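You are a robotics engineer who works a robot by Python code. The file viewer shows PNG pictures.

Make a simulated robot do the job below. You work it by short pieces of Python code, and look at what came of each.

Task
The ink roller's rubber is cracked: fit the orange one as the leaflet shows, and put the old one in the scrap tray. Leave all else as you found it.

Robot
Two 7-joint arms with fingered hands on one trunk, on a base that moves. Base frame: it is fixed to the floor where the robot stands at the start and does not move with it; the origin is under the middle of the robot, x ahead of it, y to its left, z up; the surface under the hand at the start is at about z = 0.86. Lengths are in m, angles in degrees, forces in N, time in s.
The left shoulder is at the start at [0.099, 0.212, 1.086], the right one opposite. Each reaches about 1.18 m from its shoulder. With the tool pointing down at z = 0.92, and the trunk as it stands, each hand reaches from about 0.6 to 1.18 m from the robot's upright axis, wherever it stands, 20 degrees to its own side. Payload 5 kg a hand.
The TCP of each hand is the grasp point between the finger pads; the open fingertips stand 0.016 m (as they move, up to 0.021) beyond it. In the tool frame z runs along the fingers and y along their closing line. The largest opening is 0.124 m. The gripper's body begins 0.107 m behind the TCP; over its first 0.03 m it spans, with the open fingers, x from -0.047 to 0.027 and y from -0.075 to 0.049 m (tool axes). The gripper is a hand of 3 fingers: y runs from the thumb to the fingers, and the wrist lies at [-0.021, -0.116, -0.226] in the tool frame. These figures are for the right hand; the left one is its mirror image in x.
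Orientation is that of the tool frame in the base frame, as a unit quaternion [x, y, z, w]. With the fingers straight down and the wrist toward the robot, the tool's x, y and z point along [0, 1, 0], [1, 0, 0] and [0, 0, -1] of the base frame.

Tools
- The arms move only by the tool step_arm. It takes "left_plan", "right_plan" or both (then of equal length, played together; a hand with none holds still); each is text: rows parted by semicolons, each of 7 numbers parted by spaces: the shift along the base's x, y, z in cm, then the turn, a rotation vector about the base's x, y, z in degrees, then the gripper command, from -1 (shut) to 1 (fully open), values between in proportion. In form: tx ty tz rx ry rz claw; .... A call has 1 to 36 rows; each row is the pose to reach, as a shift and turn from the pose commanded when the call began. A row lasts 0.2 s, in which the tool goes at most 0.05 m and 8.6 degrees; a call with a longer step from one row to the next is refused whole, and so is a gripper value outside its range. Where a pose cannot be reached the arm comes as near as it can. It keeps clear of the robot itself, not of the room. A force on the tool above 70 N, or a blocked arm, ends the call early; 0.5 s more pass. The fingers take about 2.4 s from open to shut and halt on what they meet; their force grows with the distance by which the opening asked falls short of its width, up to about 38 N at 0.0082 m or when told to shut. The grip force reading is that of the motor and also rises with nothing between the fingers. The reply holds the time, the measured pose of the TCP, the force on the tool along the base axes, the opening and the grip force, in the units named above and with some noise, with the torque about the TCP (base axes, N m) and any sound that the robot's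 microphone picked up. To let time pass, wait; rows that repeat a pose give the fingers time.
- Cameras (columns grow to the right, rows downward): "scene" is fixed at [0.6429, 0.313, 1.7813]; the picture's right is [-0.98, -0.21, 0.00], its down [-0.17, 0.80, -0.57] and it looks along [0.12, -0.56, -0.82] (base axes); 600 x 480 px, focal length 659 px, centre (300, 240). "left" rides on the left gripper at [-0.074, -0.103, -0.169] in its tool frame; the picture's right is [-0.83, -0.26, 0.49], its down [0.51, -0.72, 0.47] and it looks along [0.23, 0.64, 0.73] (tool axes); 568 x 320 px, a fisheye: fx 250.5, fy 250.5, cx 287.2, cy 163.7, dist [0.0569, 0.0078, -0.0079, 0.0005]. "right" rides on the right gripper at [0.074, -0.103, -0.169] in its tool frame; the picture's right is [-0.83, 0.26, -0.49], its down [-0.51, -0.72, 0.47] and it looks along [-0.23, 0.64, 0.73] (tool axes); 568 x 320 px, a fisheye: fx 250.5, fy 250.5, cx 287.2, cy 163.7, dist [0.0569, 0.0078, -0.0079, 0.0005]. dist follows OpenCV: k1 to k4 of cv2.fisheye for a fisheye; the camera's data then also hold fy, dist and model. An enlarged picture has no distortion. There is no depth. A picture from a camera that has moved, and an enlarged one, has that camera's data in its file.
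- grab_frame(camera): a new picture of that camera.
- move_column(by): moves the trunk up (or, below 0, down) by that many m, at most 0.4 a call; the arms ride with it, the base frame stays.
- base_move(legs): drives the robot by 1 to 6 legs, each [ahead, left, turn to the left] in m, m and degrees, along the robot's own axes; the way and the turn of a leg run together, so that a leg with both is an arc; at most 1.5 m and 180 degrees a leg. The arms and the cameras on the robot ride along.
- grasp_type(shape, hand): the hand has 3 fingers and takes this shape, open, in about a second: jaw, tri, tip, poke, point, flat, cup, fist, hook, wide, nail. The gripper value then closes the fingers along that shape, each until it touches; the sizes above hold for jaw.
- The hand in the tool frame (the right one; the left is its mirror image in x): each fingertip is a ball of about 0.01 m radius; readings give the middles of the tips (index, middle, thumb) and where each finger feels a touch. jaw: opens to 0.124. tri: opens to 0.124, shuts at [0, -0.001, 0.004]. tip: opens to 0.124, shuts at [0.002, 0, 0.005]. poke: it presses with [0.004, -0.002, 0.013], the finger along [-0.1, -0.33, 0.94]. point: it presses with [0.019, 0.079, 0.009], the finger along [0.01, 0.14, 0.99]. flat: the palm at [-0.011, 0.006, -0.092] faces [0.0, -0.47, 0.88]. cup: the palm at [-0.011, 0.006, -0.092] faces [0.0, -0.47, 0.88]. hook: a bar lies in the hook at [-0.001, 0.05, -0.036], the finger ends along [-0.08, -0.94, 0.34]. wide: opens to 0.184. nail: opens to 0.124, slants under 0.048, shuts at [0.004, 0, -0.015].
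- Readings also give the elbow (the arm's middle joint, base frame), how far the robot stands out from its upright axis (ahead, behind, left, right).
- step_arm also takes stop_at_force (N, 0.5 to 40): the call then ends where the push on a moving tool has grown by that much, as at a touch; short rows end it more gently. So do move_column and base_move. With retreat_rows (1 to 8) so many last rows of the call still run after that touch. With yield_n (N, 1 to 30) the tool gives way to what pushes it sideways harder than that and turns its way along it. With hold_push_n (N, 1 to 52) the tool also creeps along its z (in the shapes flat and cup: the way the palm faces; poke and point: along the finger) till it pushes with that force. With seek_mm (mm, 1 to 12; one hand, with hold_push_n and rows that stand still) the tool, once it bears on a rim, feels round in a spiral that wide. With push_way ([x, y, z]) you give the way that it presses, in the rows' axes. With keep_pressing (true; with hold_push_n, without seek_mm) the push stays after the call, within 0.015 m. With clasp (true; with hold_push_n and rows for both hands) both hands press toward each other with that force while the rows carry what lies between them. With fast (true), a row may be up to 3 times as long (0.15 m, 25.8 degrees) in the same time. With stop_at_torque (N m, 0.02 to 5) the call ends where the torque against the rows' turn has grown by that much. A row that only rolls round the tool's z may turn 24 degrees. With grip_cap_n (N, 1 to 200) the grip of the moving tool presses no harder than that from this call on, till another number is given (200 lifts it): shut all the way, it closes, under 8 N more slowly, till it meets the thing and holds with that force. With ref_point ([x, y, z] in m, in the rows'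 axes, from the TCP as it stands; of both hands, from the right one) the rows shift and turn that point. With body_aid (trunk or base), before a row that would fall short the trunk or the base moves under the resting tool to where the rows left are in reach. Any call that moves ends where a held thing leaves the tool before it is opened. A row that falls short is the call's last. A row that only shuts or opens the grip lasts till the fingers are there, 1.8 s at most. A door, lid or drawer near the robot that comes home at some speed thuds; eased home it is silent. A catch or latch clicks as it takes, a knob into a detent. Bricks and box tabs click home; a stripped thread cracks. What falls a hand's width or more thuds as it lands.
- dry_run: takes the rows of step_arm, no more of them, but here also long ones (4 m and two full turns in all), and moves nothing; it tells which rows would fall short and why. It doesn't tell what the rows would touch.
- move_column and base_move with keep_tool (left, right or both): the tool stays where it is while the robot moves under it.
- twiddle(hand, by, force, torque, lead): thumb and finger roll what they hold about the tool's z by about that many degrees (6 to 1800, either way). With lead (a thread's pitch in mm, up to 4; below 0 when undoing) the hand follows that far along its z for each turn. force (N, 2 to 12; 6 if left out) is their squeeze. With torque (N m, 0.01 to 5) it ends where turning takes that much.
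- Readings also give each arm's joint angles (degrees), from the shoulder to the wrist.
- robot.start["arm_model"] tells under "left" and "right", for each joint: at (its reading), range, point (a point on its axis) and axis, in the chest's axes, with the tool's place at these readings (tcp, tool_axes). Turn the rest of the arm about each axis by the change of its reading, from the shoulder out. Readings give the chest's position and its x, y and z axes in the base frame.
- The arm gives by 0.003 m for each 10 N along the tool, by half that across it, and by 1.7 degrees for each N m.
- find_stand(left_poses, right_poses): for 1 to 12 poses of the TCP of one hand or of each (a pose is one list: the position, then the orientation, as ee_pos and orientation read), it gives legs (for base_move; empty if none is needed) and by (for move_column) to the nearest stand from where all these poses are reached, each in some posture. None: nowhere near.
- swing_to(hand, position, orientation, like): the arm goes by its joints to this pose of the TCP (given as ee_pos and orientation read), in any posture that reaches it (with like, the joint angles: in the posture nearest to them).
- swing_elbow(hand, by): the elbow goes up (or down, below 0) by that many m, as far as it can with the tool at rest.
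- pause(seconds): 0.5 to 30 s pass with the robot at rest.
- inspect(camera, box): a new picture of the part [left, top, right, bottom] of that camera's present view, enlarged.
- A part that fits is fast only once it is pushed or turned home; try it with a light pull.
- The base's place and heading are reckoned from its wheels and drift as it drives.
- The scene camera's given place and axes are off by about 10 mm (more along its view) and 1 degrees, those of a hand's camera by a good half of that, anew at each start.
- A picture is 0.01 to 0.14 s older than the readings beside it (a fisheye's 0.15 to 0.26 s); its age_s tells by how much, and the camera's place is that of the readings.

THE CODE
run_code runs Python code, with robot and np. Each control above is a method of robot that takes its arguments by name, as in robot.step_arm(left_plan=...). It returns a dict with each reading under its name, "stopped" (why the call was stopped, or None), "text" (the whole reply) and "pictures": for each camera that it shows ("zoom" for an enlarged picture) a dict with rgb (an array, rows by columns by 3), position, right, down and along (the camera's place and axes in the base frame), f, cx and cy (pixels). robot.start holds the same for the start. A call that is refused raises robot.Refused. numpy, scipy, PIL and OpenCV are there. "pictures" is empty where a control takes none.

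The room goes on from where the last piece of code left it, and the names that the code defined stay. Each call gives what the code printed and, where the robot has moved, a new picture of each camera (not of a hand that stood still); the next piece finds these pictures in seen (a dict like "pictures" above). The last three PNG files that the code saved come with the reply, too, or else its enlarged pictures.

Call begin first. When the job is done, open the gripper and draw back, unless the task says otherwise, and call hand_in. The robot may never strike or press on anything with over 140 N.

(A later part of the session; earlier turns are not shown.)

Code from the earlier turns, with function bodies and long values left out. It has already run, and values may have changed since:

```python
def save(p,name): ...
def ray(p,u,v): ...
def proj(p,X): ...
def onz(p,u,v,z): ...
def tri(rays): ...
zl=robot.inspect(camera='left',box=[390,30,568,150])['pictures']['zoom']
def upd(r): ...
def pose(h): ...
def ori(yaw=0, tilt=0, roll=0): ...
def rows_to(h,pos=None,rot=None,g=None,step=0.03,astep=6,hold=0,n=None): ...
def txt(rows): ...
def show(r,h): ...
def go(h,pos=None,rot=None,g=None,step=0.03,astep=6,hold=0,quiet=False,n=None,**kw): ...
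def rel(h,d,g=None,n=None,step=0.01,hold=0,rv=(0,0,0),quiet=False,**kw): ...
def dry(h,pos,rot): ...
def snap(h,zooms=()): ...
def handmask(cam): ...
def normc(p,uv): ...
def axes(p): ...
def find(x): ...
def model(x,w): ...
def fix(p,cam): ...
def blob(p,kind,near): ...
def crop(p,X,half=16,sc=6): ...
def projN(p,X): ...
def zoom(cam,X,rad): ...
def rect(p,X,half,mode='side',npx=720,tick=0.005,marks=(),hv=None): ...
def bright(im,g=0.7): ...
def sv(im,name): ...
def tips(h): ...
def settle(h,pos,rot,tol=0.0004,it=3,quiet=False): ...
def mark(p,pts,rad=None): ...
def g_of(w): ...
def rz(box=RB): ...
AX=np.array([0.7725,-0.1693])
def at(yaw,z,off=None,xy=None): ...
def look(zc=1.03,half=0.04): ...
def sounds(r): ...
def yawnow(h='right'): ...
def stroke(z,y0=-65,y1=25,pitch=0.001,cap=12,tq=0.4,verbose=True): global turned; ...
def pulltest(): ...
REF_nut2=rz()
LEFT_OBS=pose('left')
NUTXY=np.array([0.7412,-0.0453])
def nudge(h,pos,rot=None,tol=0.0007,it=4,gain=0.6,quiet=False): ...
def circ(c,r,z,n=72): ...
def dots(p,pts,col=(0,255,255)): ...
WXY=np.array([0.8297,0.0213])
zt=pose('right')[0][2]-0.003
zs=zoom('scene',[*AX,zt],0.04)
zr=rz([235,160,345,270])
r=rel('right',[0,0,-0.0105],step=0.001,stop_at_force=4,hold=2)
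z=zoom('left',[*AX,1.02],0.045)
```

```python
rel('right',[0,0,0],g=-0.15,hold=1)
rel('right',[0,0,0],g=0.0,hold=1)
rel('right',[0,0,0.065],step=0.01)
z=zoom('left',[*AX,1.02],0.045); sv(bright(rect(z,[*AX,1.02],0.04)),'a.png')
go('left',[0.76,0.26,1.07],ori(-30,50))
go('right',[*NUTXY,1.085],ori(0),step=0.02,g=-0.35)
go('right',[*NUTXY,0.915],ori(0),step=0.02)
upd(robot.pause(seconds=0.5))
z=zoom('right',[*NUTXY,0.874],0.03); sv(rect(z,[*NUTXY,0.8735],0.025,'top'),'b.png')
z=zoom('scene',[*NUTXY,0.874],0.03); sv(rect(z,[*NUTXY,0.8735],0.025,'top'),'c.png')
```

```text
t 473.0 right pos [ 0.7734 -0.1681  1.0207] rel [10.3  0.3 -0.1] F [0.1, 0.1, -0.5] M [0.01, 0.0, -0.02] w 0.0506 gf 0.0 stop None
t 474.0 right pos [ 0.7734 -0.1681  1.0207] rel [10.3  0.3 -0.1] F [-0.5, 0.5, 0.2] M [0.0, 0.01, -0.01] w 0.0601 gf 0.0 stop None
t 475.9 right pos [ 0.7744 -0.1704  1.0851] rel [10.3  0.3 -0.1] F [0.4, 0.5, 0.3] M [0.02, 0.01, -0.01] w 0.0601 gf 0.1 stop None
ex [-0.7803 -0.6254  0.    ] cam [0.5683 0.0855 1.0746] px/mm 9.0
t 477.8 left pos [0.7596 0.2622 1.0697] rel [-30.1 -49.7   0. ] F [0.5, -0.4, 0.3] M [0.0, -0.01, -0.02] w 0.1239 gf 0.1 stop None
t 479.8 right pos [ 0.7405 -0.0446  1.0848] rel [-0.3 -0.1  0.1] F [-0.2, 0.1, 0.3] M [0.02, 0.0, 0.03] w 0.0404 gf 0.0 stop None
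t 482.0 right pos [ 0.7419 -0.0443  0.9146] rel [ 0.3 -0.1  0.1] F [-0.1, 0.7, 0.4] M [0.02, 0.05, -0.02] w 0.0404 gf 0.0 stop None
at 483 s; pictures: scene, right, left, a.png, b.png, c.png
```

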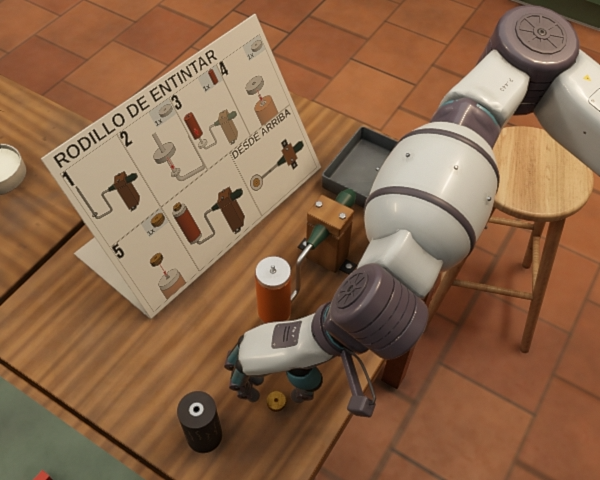

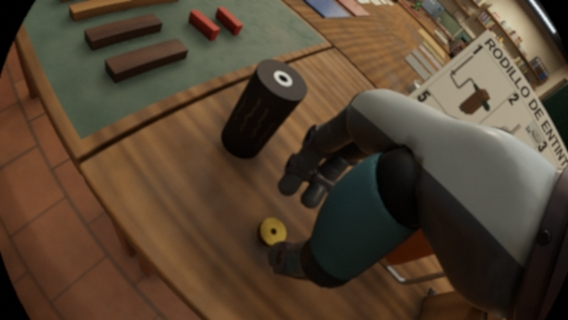

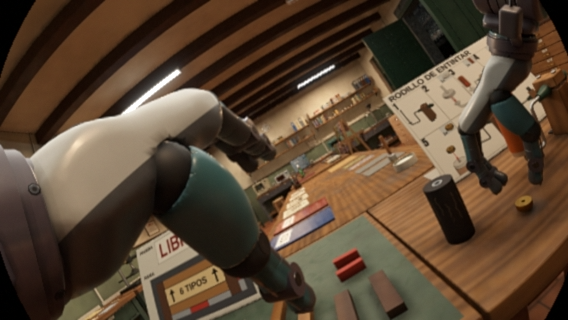

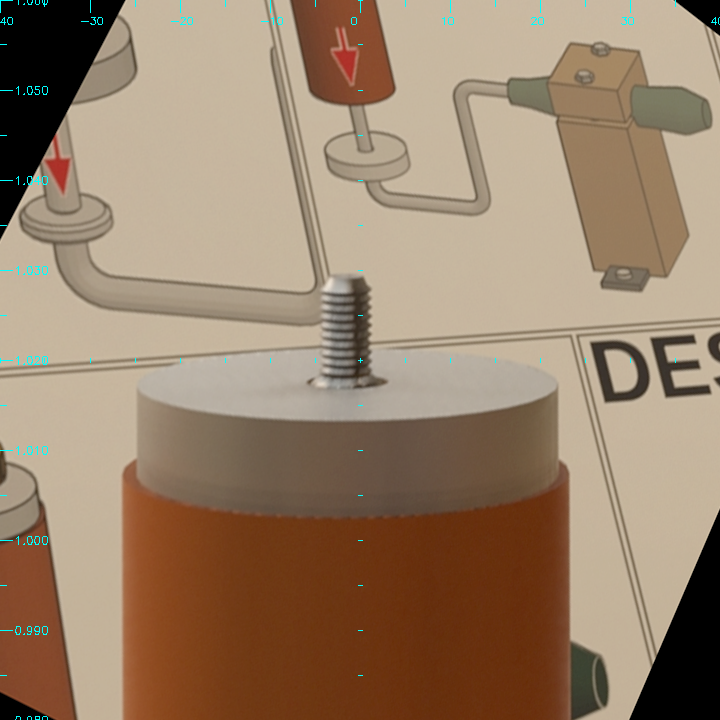

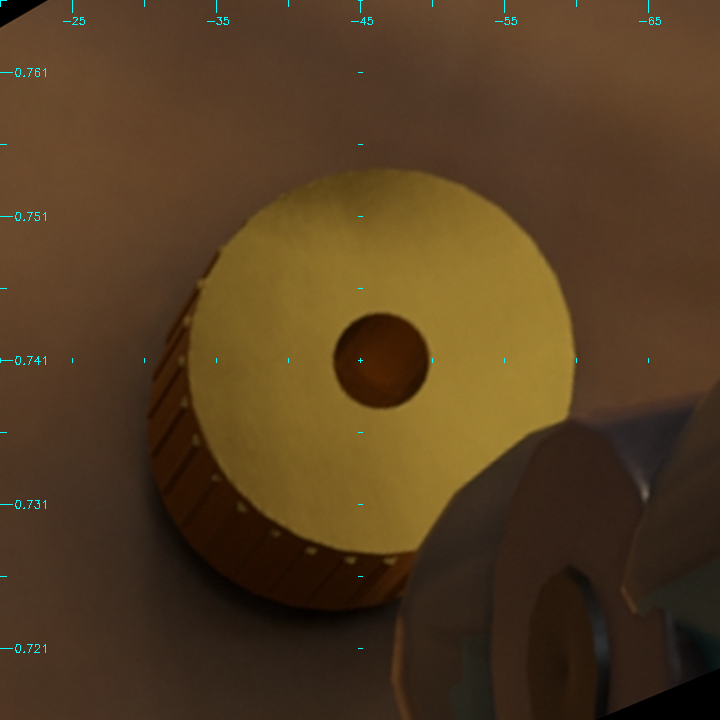

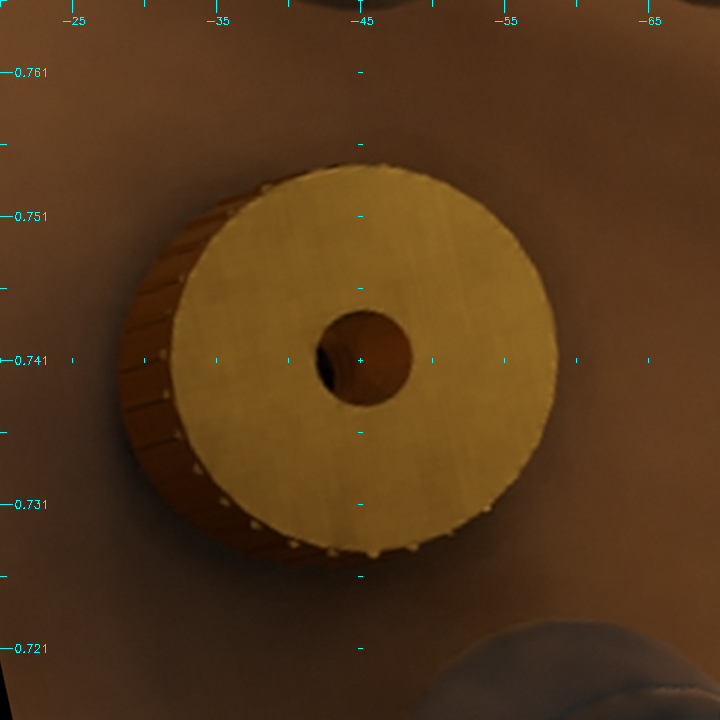

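```python
NUTXY=np.array([0.7412,-0.0462])
r=go('right',[*NUTXY,0.882],ori(0),step=0.005,stop_at_force=3)
nudge('right',[*NUTXY,0.881],ori(0),tol=0.0008)
dz=0.8755-pose('right')[0][2]
r=rel('right',[0,0,dz],step=0.001,stop_at_force=2,hold=1); print(r.get('right_touch'))
if r['stopped']: rel('right',[0,0,0.001])
r=rel('right',[0,0,0],g=-0.55,hold=1)
r=rel('right',[0,0,0],g=-1,hold=4,grip_cap_n=12); print(r['right_fingertips'],r.get('right_touch'),r['right_mean force'])
r=rel('right',[0,0,0.02],step=0.004,hold=2); print(r['right_fingertips'],r.get('right_touch'),r['right_mean force'])
sv(np.hstack([bright(REF_nut2['rgb']),bright(rz()['rgb'])]),'c.png')
```

```text
t 484.4 right pos [ 0.7414 -0.0478  0.8825] rel [-0.2 -0.1 -0.1] F [-0.1, -0.5, -0.8] M [0.01, 0.0, 0.01] w 0.0404 gf 0.2 stop None
t 489.1 right pos [ 0.7412 -0.0466  0.8814] rel [ 0.3 -0.1 -0.1] F [-0.6, -0.1, 0.4] M [0.02, -0.03, 0.02] w 0.0404 gf 0.1 stop None
t 491.2 right pos [ 0.7414 -0.0477  0.8756] rel [0.3 0.  0. ] F [0.0, -0.2, 0.3] M [0.01, -0.01, -0.02] w 0.0404 gf 0.0 stop stopped in row 7 (right hand): the force on the tool changed by as much as was asked; the commanded pose now lies on the row's line, as far along as the tool got
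[None, None, [0.0048, -0.036, 0.0165]]
t 491.7 right pos [ 0.7421 -0.0469  0.8773] rel [0.3 0.  0. ] F [0.5, -1.0, 0.0] M [-0.01, 0.0, -0.04] w 0.0404 gf 0.0 stop None
t 492.9 right pos [ 0.742  -0.0469  0.8774] rel [ 0.3 -0.1 -0.1] F [0.7, 0.3, 0.2] M [-0.02, 0.0, 0.03] w 0.0278 gf 0.1 stop None
t 494.7 right pos [ 0.7421 -0.0469  0.8772] rel [ 0.3 -0.1 -0.1] F [0.6, -0.6, -1.1] M [-0.01, 0.0, -0.01] w 0.0191 gf 11.6 stop None
[[0.012, 0.0176, 0.0058], [-0.0119, 0.0161, 0.0051], [-0.0008, -0.0194, 0.0025]] [[0.0081, 0.0126, 0.0039], [-0.0062, 0.0135, 0.0043], [-0.0017, -0.0114, 0.0033]] [0.1, -0.03, 0.28]
t 496.2 right pos [ 0.7419 -0.0471  0.8974] rel [ 0.3 -0.1 -0.1] F [0.2, 0.2, -0.5] M [0.03, -0.03, 0.01] w 0.019 gf 11.2 stop None
[[0.012, 0.0176, 0.0058], [-0.0119, 0.0161, 0.0051], [0.0, -0.0193, 0.003]] [[0.0091, 0.0138, 0.0033], [-0.006, 0.0131, 0.0029], [-0.0012, -0.0112, 0.0032]] [-0.04, -0.06, -0.17]
at 496 s; pictures: scene, right, c.png
```

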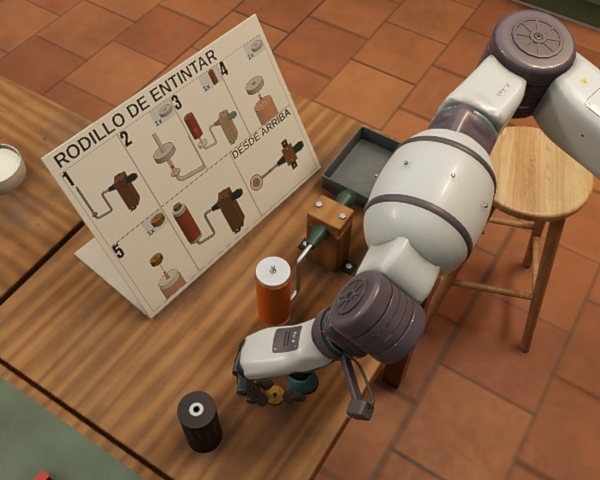

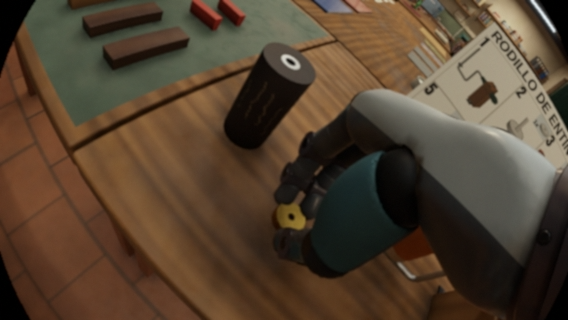

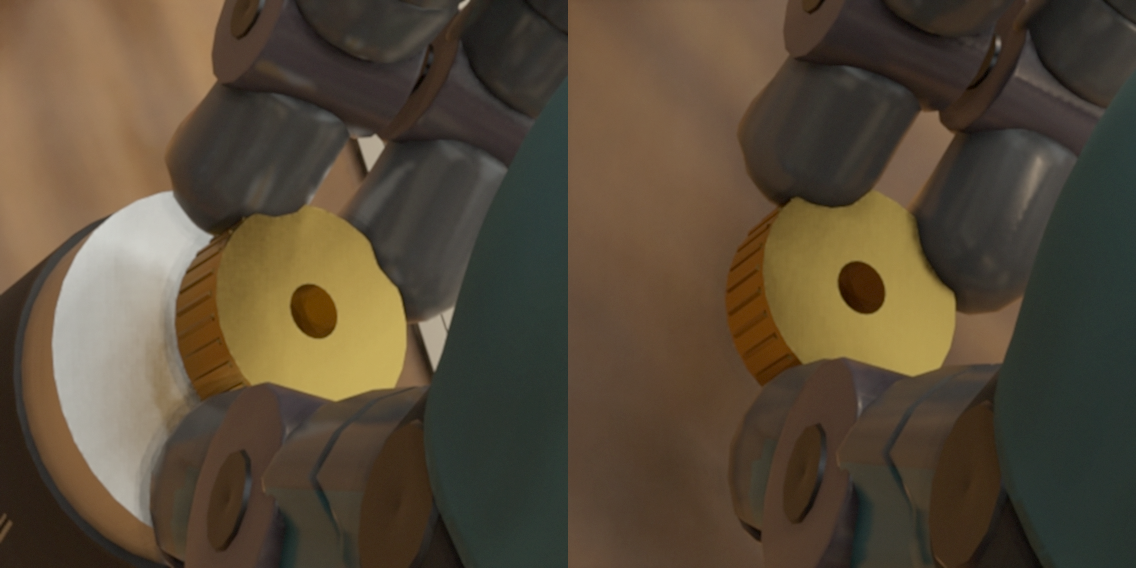

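```python
go('right',[*NUTXY,1.085],ori(0),step=0.02)
go('right',[*AX,1.085],ori(20),step=0.015)
go('left',*LEFT_OBS)
go('right',[*AX,1.053],ori(20),step=0.005)
nudge('right',[*AX,1.052],ori(20))
def nutlook():
    global zl,zs,zr
    zl=zoom('left',[*AX,1.035],0.03); sv(bright(rect(zl,[*AX,1.035],0.025)),'a.png')
    zt=pose('right')[0][2]-0.0045; print('zt',zt)
    zs=zoom('scene',[*AX,zt],0.03); sv(bright(rect(zs,[*AX,zt],0.025,'top')),'b.png')
    zr=rz(); sv(bright(rect(zr,[*AX,zt],0.025,'top')),'c.png')
nutlook()
```

```text
t 498.7 right pos [ 0.7394 -0.0466  1.0835] rel [-0.2 -0.1  0.1] F [-0.2, 0.2, 0.3] M [-0.02, -0.03, -0.01] w 0.0189 gf 12.6 stop None
t 501.1 right pos [ 0.7726 -0.1692  1.0872] rel [20.1  0.1 -0.1] F [0.2, -0.3, 0.2] M [-0.02, 0.01, 0.02] w 0.0179 gf 12.1 stop None
t 503.0 left pos [0.779  0.0587 1.0505] rel [-29.7 -50.   -0.2] F [0.0, -0.4, 0.2] M [-0.01, 0.07, -0.01] w 0.1239 gf 0.0 stop None
t 505.1 right pos [ 0.7738 -0.1699  1.0503] rel [20.1  0.1 -0.1] F [-1.0, 0.7, -1.0] M [-0.02, 0.01, 0.0] w 0.0191 gf 12.0 stop None
t 510.1 right pos [ 0.7728 -0.17    1.0522] rel [20.1  0.2 -0.1] F [-0.4, 0.0, -0.4] M [-0.02, 0.03, -0.01] w 0.0202 gf 8.9 stop None
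ex [-0.7833 -0.6216  0.    ] cam [0.5703 0.0854 1.0736] px/mm 14.4
zt 1.0477
at 510 s; pictures: scene, right, left, a.png, b.png, c.png
```

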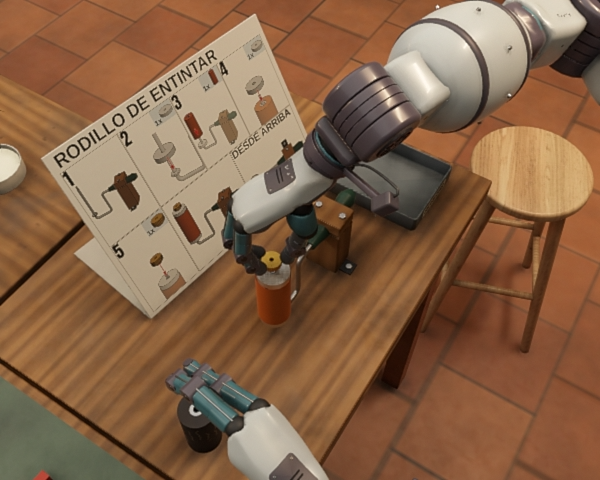

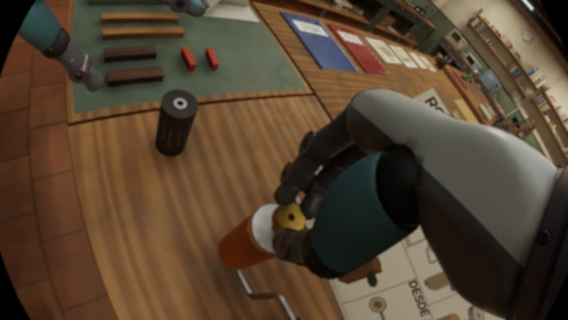

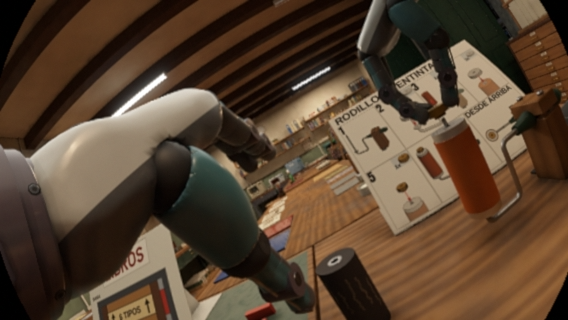

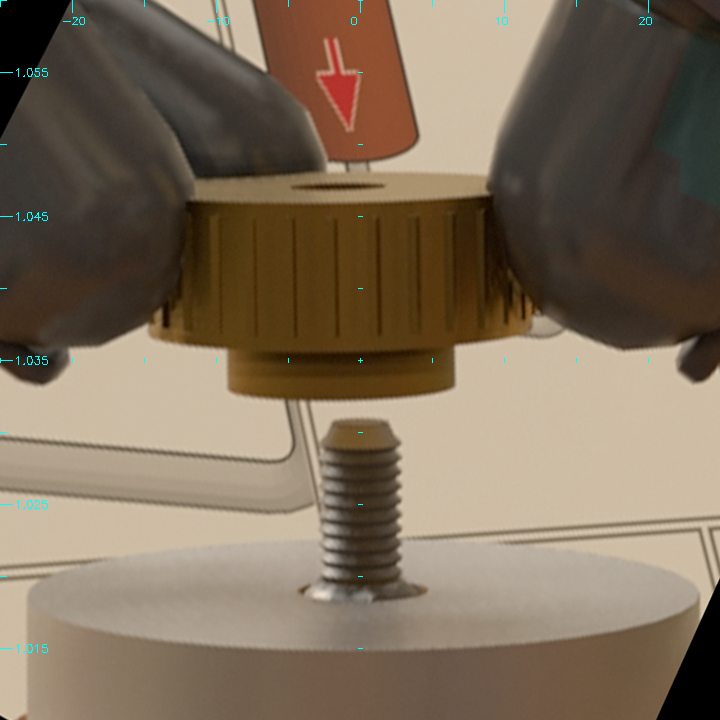

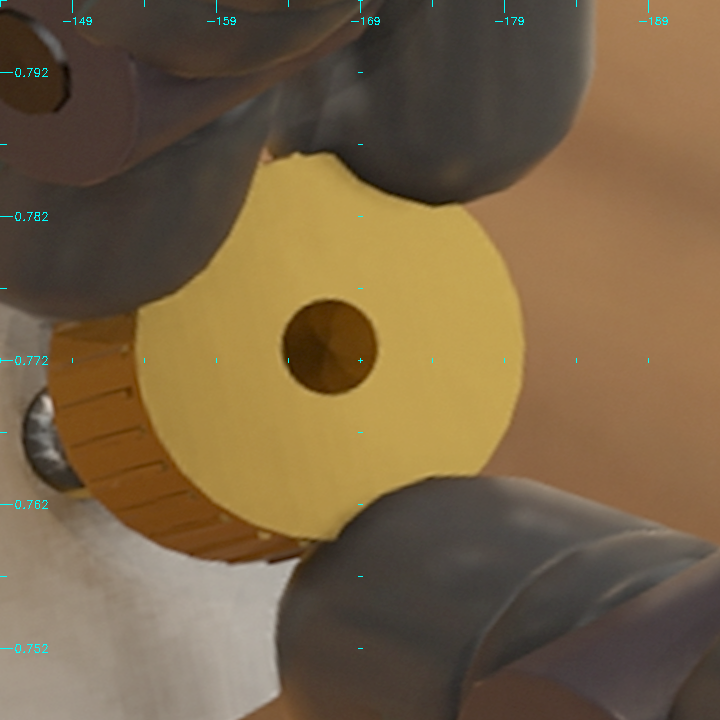

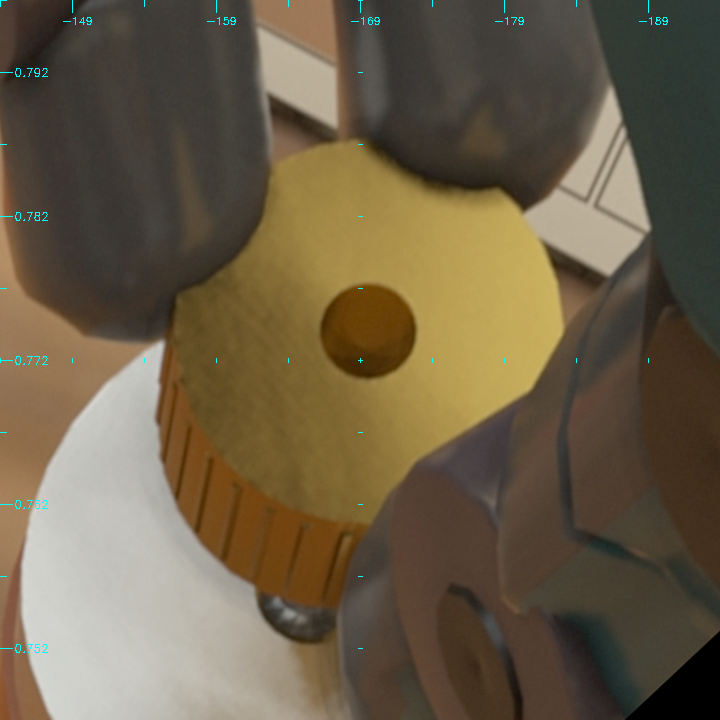

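```python
rel('right',[-0.0009,-0.0007,0],n=2,hold=2)
upd(robot.pause(seconds=0.5))
nutlook()
```

```text
t 511.0 right pos [ 0.7719 -0.1708  1.0515] rel [20.1  0.2 -0.1] F [0.2, -0.4, 0.3] M [0.02, 0.02, -0.01] w 0.0202 gf 7.6 stop None
ex [-0.7833 -0.6216  0.    ] cam [0.5703 0.0854 1.0736] px/mm 14.4
zt 1.0470000000000002
at 512 s; pictures: scene, a.png, b.png, c.png
```

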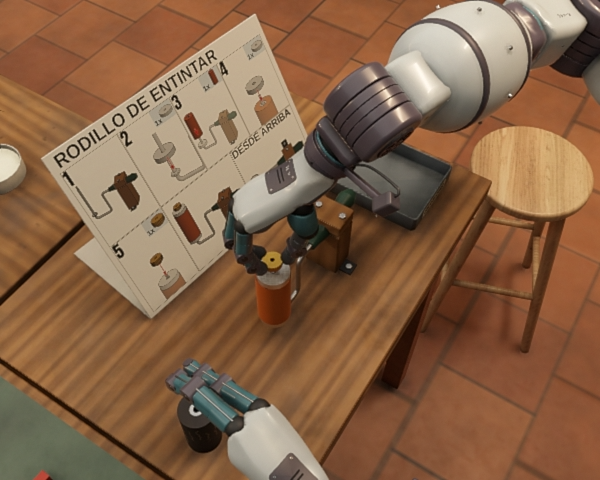

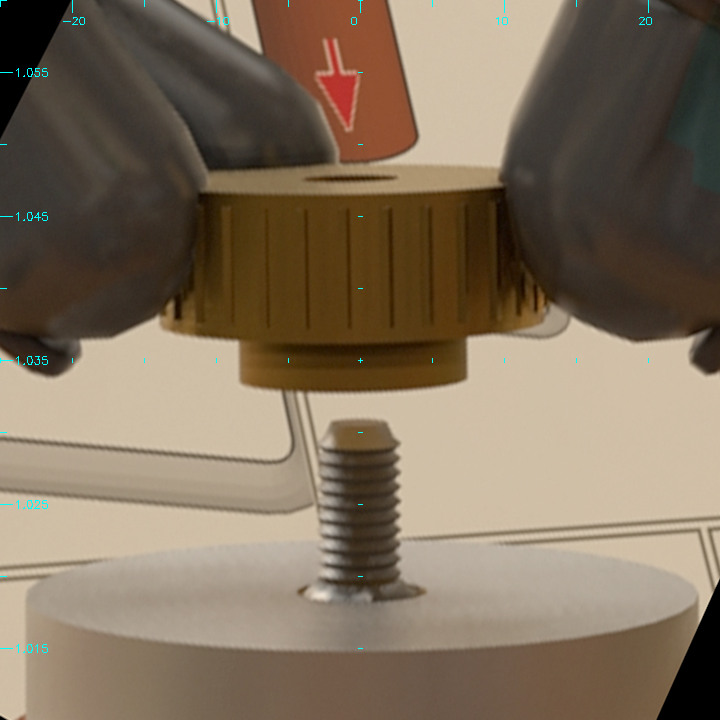

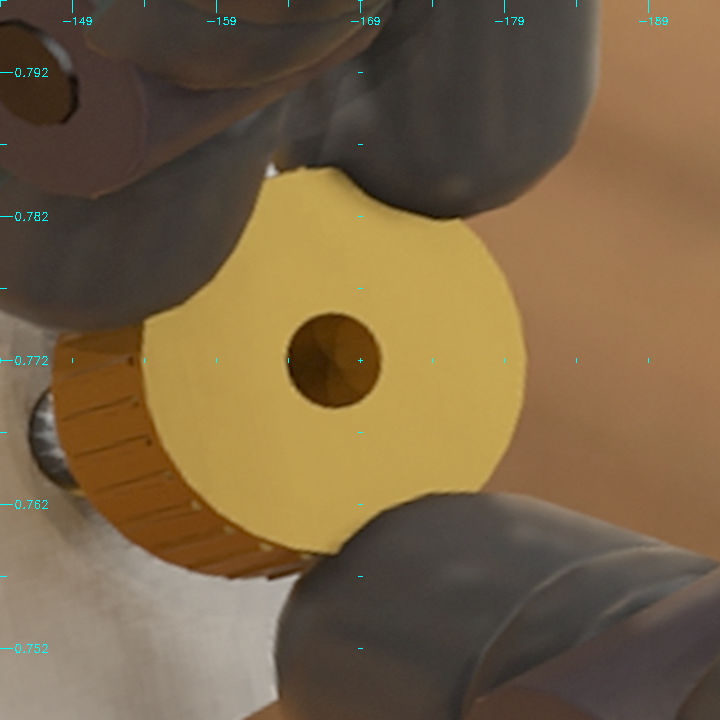

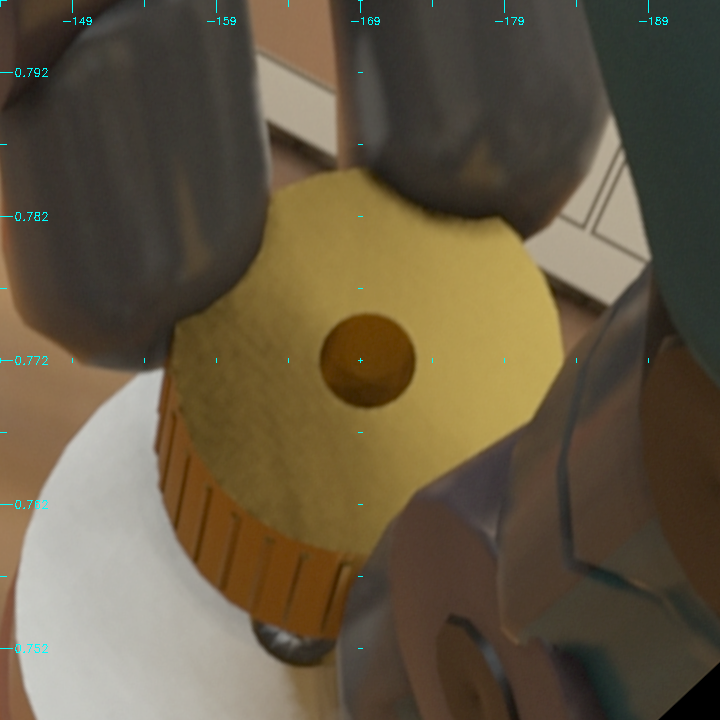

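```python
rel('right',[0,-0.0009,-0.001],n=2,hold=2)
r=rel('right',[0,0,-0.013],step=0.0007,stop_at_force=2.5,hold=2); print(r.get('right_mean force'),sounds(r),r.get('right_touch'))
r=upd(robot.pause(seconds=0.5)); print(r['right_mean force'])
nutlook()
```

```text
t 512.4 right pos [ 0.772 -0.171  1.05 ] rel [20.1  0.2 -0.1] F [0.2, -0.7, -0.9] M [0.02, -0.01, -0.02] w 0.0195 gf 8.3 stop None
t 515.6 right pos [ 0.7713 -0.1715  1.0419] rel [20.1  0.2 -0.1] F [-0.3, 1.8, -1.2] M [0.03, -0.02, 0.01] w 0.0183 gf 10.5 stop stopped in row 13 (right hand): the force on the tool changed by as much as was asked; the commanded pose now lies on the row's line, as far along as the tool got
None [] [[0.0076, 0.0132, 0.005], [-0.0057, 0.013, 0.0053], [-0.0001, -0.0111, 0.0043]]
[-0.52, 1.84, -2.23]
ex [-0.7837 -0.6211  0.    ] cam [0.5704 0.0856 1.0736] px/mm 14.4
zt 1.0372000000000001
at 516 s; pictures: scene, right, a.png, b.png, c.png
```

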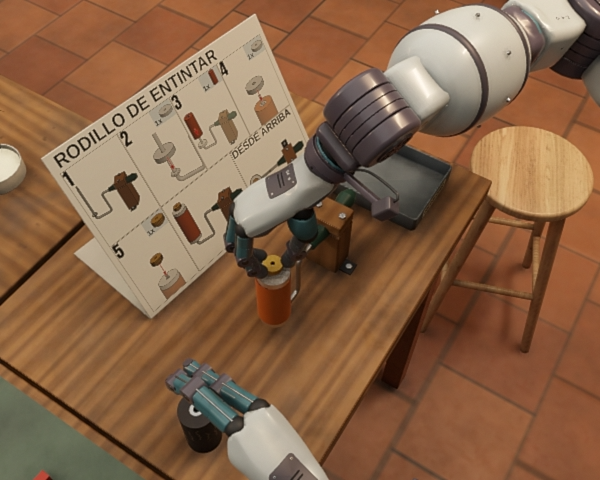

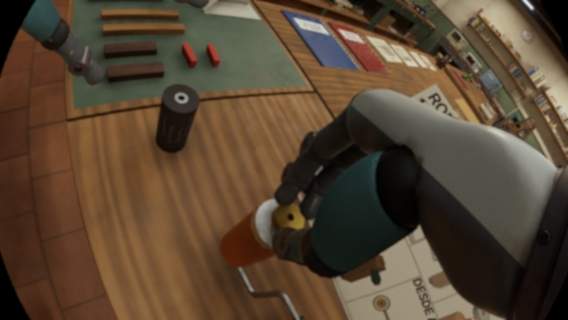

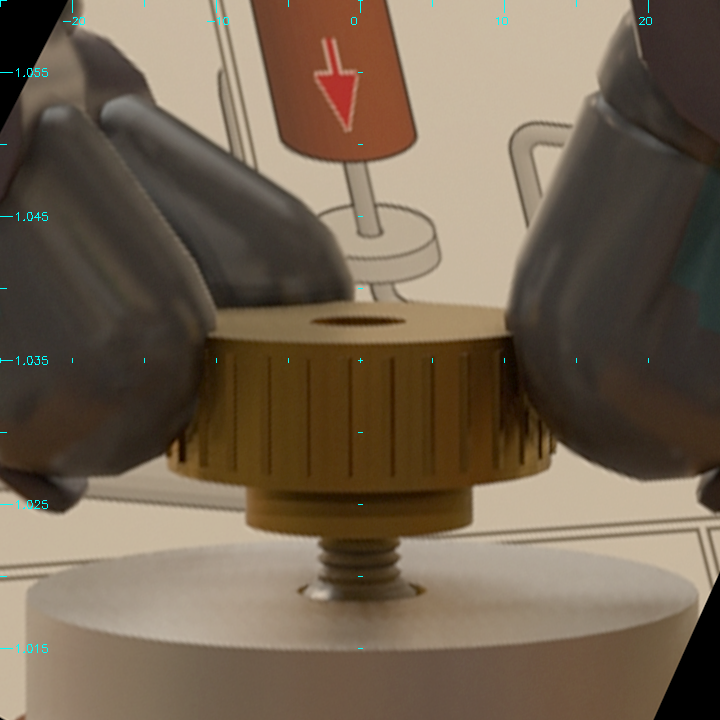

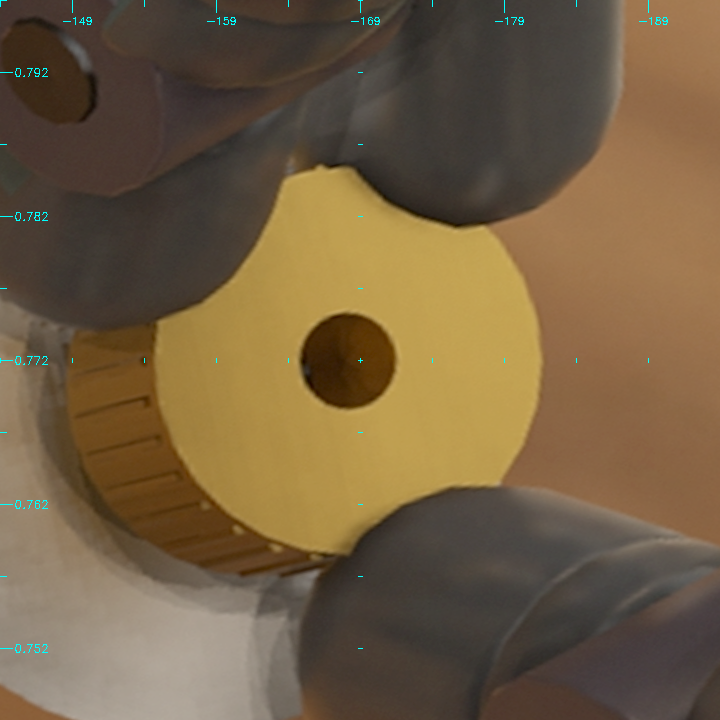

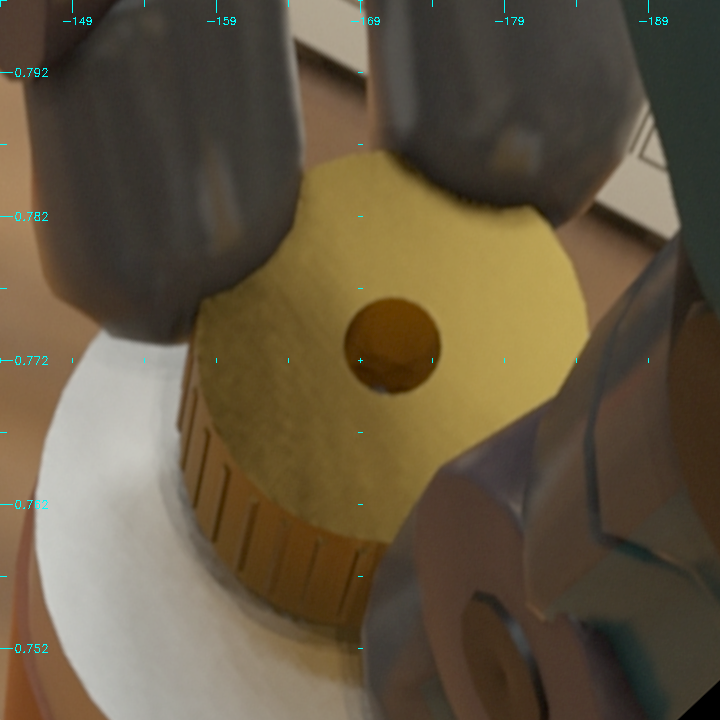

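```python
r=rel('right',[0,0.0005,-0.0014],n=2,hold=3); print(r['right_mean force'])
tight=0
for i in range(3):
    y=yawnow()-31
    p,q=at(y,pose('right')[0][2]-0.0002); p[:2]=0.5*(p[:2]+pose('right')[0][:2])
    r=go('right',p,q,astep=4,hold=2,stop_at_torque=0.15); print(r.get('right_mean force'),sounds(r))
    tight+=31
    if r['stopped']: break
r=rel('right',[0,0,0.003],n=3,hold=3); print('pull',r['right_mean force'])
r=rel('right',[0,0,-0.002],n=3,hold=3); print('back',r['right_mean force'])
zl=zoom('left',[*AX,1.035],0.03); sv(bright(rect(zl,[*AX,1.035],0.025)),'a.png')
```

```text
t 517.2 right pos [ 0.7715 -0.1707  1.0412] rel [20.   0.1 -0.1] F [0.1, 1.3, 1.1] M [0.0, -0.03, -0.02] w 0.0188 gf 12.1 stop None
[-0.17, 0.93, 0.82]
t 519.7 right pos [ 0.7703 -0.1707  1.0422] rel [-11.   -0.2   0.1] F [-1.0, 1.5, 1.0] M [0.0, -0.01, 0.0] w 0.0178 gf 11.8 stop None
[-1.76, 1.37, 1.39] []
t 521.9 right pos [ 0.7725 -0.1685  1.04  ] rel [-41.6  -0.2   0.2] F [-2.5, 2.0, 0.8] M [0.0, 0.02, 0.02] w 0.0181 gf 11.9 stop None
[-3.49, 1.33, -0.2] []
t 524.0 right pos [ 0.7722 -0.1681  1.0399] rel [-73.    0.2   0. ] F [-2.4, 4.8, 0.4] M [0.01, 0.02, 0.01] w 0.0187 gf 12.4 stop None
[-2.1, 3.37, 0.0] []
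t 525.4 right pos [ 0.7725 -0.1682  1.0405] rel [-72.9   0.3  -0.2] F [-4.2, 4.7, -3.2] M [0.01, 0.02, 0.02] w 0.0183 gf 11.4 stop None
pull [-4.98, 5.14, -4.07]
t 526.7 right pos [ 0.7724 -0.1683  1.0403] rel [-72.9   0.2  -0.1] F [-2.6, 5.9, -0.4] M [-0.01, 0.04, -0.01] w 0.0175 gf 11.9 stop None
back [-2.72, 5.62, -0.92]
ex [-0.7855 -0.6189  0.    ] cam [0.5702 0.0875 1.0723] px/mm 14.4
at 527 s; pictures: scene, right, a.png
```

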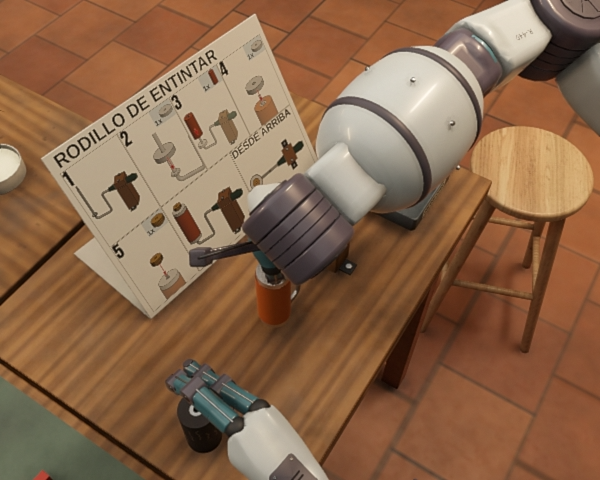

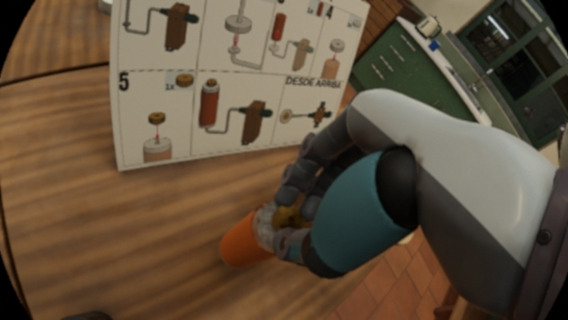

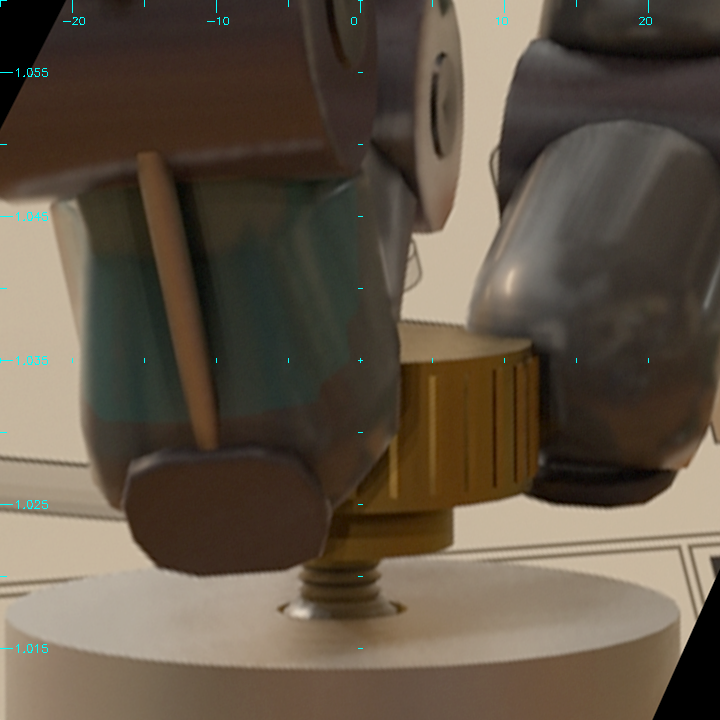

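```python
def tstroke(z,y0=22,y1=-73,cap=12,tq=0.15,astep=6):
    global tight
    rel('right',[0,0,0],g=-0.42,quiet=True)
    p,q=at(y0,z); go('right',p,q,astep=8,hold=2,quiet=True)
    e=p-pose('right')[0]
    if np.linalg.norm(e)>0.0012: rel('right',e*0.7,n=2,hold=2,quiet=True)
    r1=rel('right',[0,0,0],g=-1,hold=2,grip_cap_n=cap,quiet=True)
    pa=pose('right')[0]; ya=yawnow()
    p,q=at(y1,pa[2]+0.001*(y1-y0)/360)
    r=go('right',p,q,astep=astep,hold=2,quiet=True,stop_at_torque=tq)
    tight+=ya-yawnow()
    print('tight %.0f'%tight,'start',pa,r1.get('right_mean force'),'end',pose('right')[0],'F',r.get('right_mean force'),'M',r['right_moment'][2],'w',r['right_gripper_width'],'gf',r['right_grasp_force'],r['stopped'],sounds(r))
    return r
for i in range(6):
    r=tstroke(1.0400-tight/360*0.001)
    if r['stopped']: break
rel('right',[0,0,0],g=-0.42,quiet=True)
p,q=at(22,1.0400-tight/360*0.001); go('right',p,q,astep=8,hold=2)
zl=zoom('left',[*AX,1.03],0.03); sv(bright(rect(zl,[*AX,1.03],0.025)),'a.png')
```

```text
tight 188 start [ 0.7732 -0.1693  1.0404] [0.3, -0.02, 0.26] end [ 0.7709 -0.169   1.041 ] F [0.97, 4.13, -0.16] M 0.01 w 0.0195 gf 12.2 None []
tight 283 start [ 0.7734 -0.1679  1.0391] [0.45, 0.16, 0.16] end [ 0.7724 -0.1707  1.0385] F [-0.81, 1.1, 0.09] M 0.07 w 0.0171 gf 11.7 None []
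tight 378 start [ 0.7717 -0.1687  1.038 ] [-0.17, 0.88, 0.05] end [ 0.7728 -0.169   1.0389] F [-0.6, 1.81, 0.32] M 0.03 w 0.0175 gf 11.5 None []
tight 473 start [ 0.7723 -0.1698  1.039 ] [0.28, 0.11, 0.14] end [ 0.7725 -0.1684  1.0379] F [-0.15, 3.84, 0.13] M 0.04 w 0.0179 gf 11.9 None []
tight 569 start [ 0.7728 -0.1695  1.0394] [0.44, 0.3, 0.08] end [ 0.7717 -0.169   1.0406] F [0.37, 3.01, 0.05] M 0.06 w 0.0158 gf 11.9 None []
tight 663 start [ 0.772  -0.1694  1.0391] [0.52, 0.47, 0.15] end [ 0.7727 -0.1694  1.038 ] F [0.19, 2.81, 0.03] M 0.04 w 0.0142 gf 11.8 None []
t 598.3 right pos [ 0.7716 -0.1696  1.0393] rel [22.  -0.1  0.3] F [0.7, 0.7, 0.1] M [-0.01, -0.01, -0.01] w 0.0333 gf 0.2 stop None
ex [-0.7837 -0.6211  0.    ] cam [0.5693 0.0871 1.073 ] px/mm 14.4
at 598 s; pictures: scene, right, a.png
```

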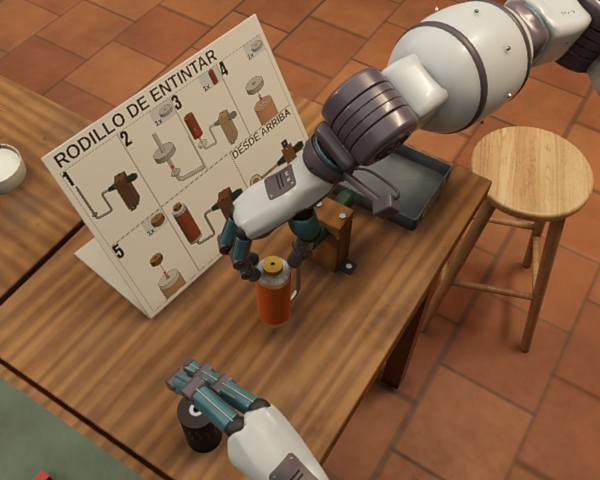

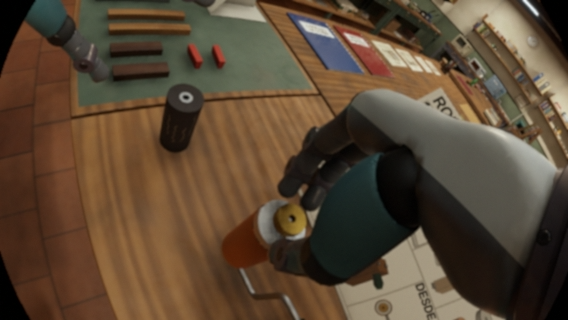

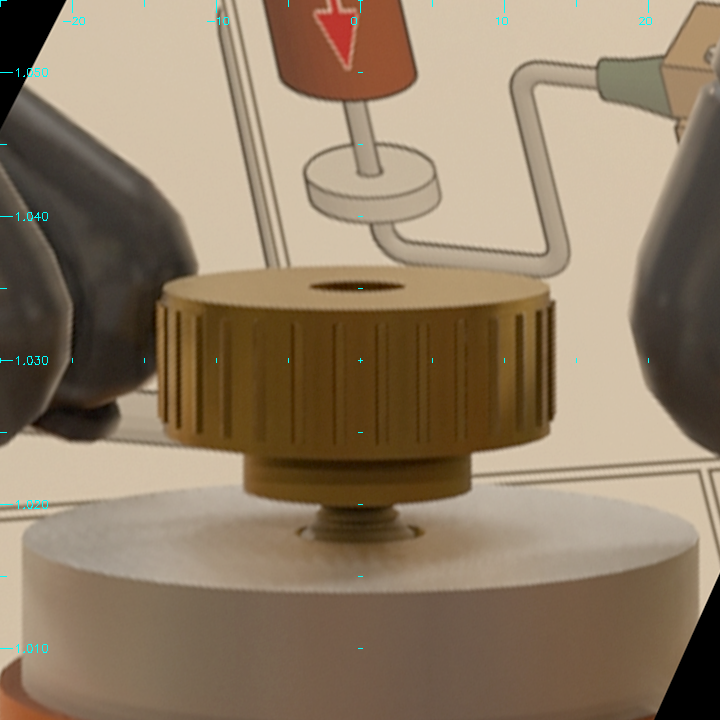

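```python
for i in range(11):
    r=tstroke(max(1.0356,1.0398-tight/360*0.001),astep=6 if tight<1250 else 3)
    if r['stopped'] or r['right_moment'][2]>0.14: break
r=upd(robot.pause(seconds=0.5)); show(r,'right')
zl=zoom('left',[*AX,1.03],0.03); sv(bright(rect(zl,[*AX,1.03],0.025)),'a.png')
sv(bright(rz()['rgb']),'c.png')
```

```text
tight 758 start [ 0.7717 -0.1688  1.039 ] [-0.52, -0.37, 0.18] end [ 0.7726 -0.1675  1.0378] F [-1.58, 4.62, -0.02] M 0.02 w 0.0151 gf 12.1 None []
tight 853 start [ 0.7721 -0.1701  1.0381] [0.09, 0.38, 0.09] end [ 0.7716 -0.1681  1.0369] F [-2.27, 2.92, -0.48] M 0.02 w 0.0145 gf 12.1 None []
tight 948 start [ 0.7735 -0.1686  1.0374] [-0.08, 0.1, 0.16] end [ 0.7734 -0.1685  1.0375] F [0.13, 4.3, -0.2] M 0.04 w 0.0158 gf 12.1 None []
tight 1044 start [ 0.7724 -0.17    1.0368] [0.67, 0.44, 0.12] end [ 0.7717 -0.1683  1.0358] F [1.96, 4.56, 0.2] M 0.07 w 0.0158 gf 12.6 None []
tight 1140 start [ 0.7728 -0.171   1.0368] [0.24, -0.2, -0.01] end [ 0.7713 -0.1673  1.0356] F [-3.34, 0.09, 0.35] M 0.06 w 0.0182 gf 12.0 None []
tight 1234 start [ 0.7716 -0.1697  1.0369] [-0.38, -0.25, 0.19] end [ 0.7721 -0.1675  1.036 ] F [-0.26, 1.63, 0.14] M 0.01 w 0.019 gf 12.6 None []
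tight 1329 start [ 0.7706 -0.1675  1.0357] [-0.99, 0.36, 0.02] end [ 0.7741 -0.1696  1.0351] F [-3.8, 5.19, -0.14] M 0.01 w 0.019 gf 12.0 None []
tight 1424 start [ 0.7738 -0.1709  1.0361] [0.83, 0.26, 0.91] end [ 0.7726 -0.1679  1.0364] F [0.83, 0.16, 0.84] M 0.06 w 0.017 gf 12.1 None []
tight 1519 start [ 0.7728 -0.1698  1.0359] [-0.16, 0.38, 0.17] end [ 0.7723 -0.1683  1.0342] F [-0.82, 0.67, 0.32] M 0.15 w 0.0168 gf 12.3 None []
t 703.4 right pos [ 0.7723 -0.1683  1.0342] rel [-72.8   0.1   0. ] F [-1.0, 0.1, 1.1] M [-0.09, -0.07, 0.13] w 0.0168 gf 12.1 stop None
ex [-0.7835 -0.6213  0.    ] cam [0.5691 0.0872 1.0731] px/mm 14.4
at 703 s; pictures: scene, right, a.png, c.png
```

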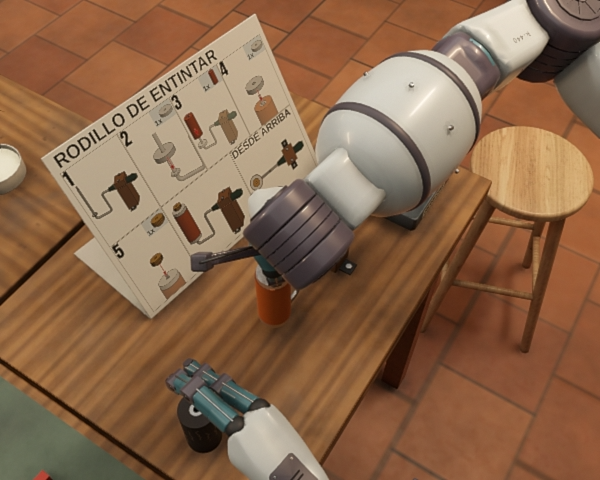

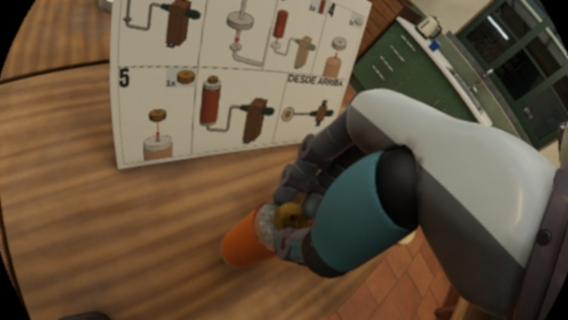

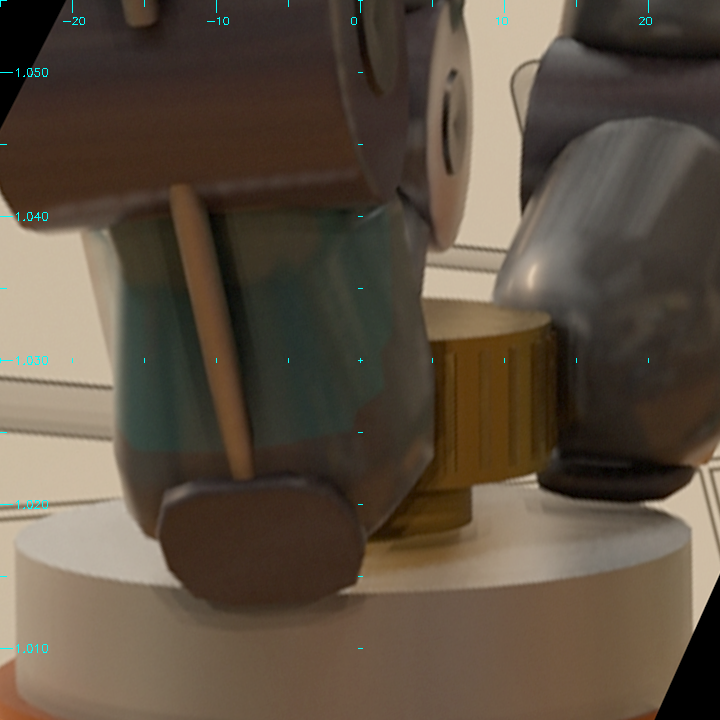

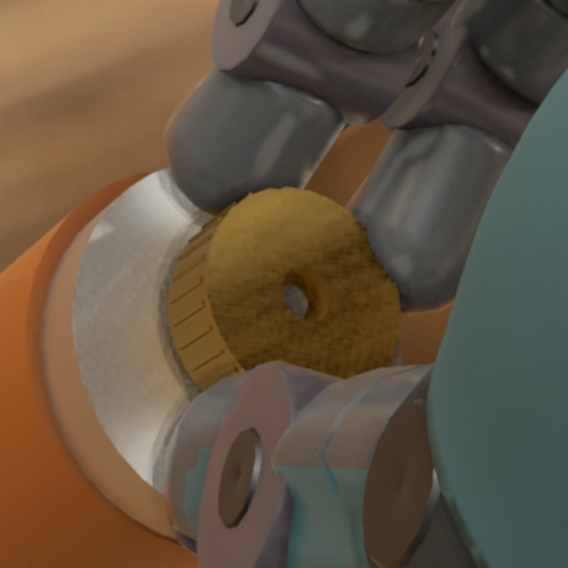

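```python
rel('right',[0,0,0],g=-0.42,quiet=True)
p,q=at(20,1.0356); go('right',p,q,astep=8,hold=2)
nudge('right',p,q,tol=0.001,it=3)
zl0=zoom('left',[*AX,1.03],0.03); sv(bright(rect(zl0,[*AX,1.03],0.025)),'b.png')
r=rel('right',[0,0,0],g=-1,hold=4,grip_cap_n=30); print(r.get('right_touch'),r['right_mean force'])
def meanM(n=4):
    M=[];F=[]
    for i in range(n):
        r=upd(robot.pause(seconds=0.5)); M.append(r['right_moment'][2]); F.append(r['right_mean force'])
    return np.mean(M),np.mean(F,0)
z0=rz()
for i in range(12):
    r=rel('right',[0,0,0],rv=(0,0,-4),n=3,hold=1,stop_at_torque=0.3,quiet=True)
    m,f=meanM(3); print('yaw %.1f'%yawnow(),'M',r['right_moment'][2],'%.3f'%m,f,r['right_grasp_force'],r['stopped'],sounds(r))
    if r['stopped'] or m>0.27 or sounds(r): break
zl=zoom('left',[*AX,1.03],0.03); sv(bright(rect(zl,[*AX,1.03],0.025)),'a.png')
sv(np.hstack([bright(z0['rgb']),bright(rz()['rgb'])]),'c.png')
```

```text
t 707.9 right pos [ 0.7716 -0.1698  1.0376] rel [20.4  0.  -0.2] F [0.0, -0.5, -0.5] M [0.01, 0.0, 0.0] w 0.0364 gf 0.1 stop None
t 711.9 right pos [ 0.7719 -0.1701  1.0352] rel [19.5  0.1  0.1] F [0.1, -0.8, 1.0] M [0.0, -0.02, -0.02] w 0.0364 gf 0.0 stop None
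ex [-0.7836 -0.6213  0.    ] cam [0.5692 0.0871 1.0731] px/mm 14.4
t 713.7 right pos [ 0.7716 -0.17    1.035 ] rel [19.7  0.1  0.1] F [-0.9, -0.2, 0.0] M [0.06, -0.02, 0.07] w 0.0152 gf 29.9 stop None
[[0.0077, 0.0135, 0.0064], [-0.0076, 0.0093, 0.0046], [0.0002, -0.0105, 0.0025]] [0.29, 0.17, 0.55]
yaw 16.0 M 0.14 0.137 [-3.1933  1.1267 -0.0733] 29.2 None []
yaw 12.3 M 0.18 0.183 [-2.9433 -0.5033  2.17  ] 30.3 None []
yaw 8.3 M 0.22 0.243 [-0.0433 -0.33    2.1867] 29.9 None []
yaw 4.3 M 0.24 0.247 [-3.58    1.6333  0.2267] 30.7 None []
yaw 0.3 M 0.23 0.247 [-3.5667  0.6733 -0.0267] 30.2 None []
yaw -3.7 M 0.31 0.263 [-3.0433  2.3533 -0.0867] 29.7 None []
yaw -7.4 M 0.33 0.360 [-0.0467  2.3    -0.0333] 30.0 None []
ex [-0.7841 -0.6207  0.    ] cam [0.5693 0.0874 1.073 ] px/mm 14.4
at 731 s; pictures: scene, right, b.png, a.png, c.png
```

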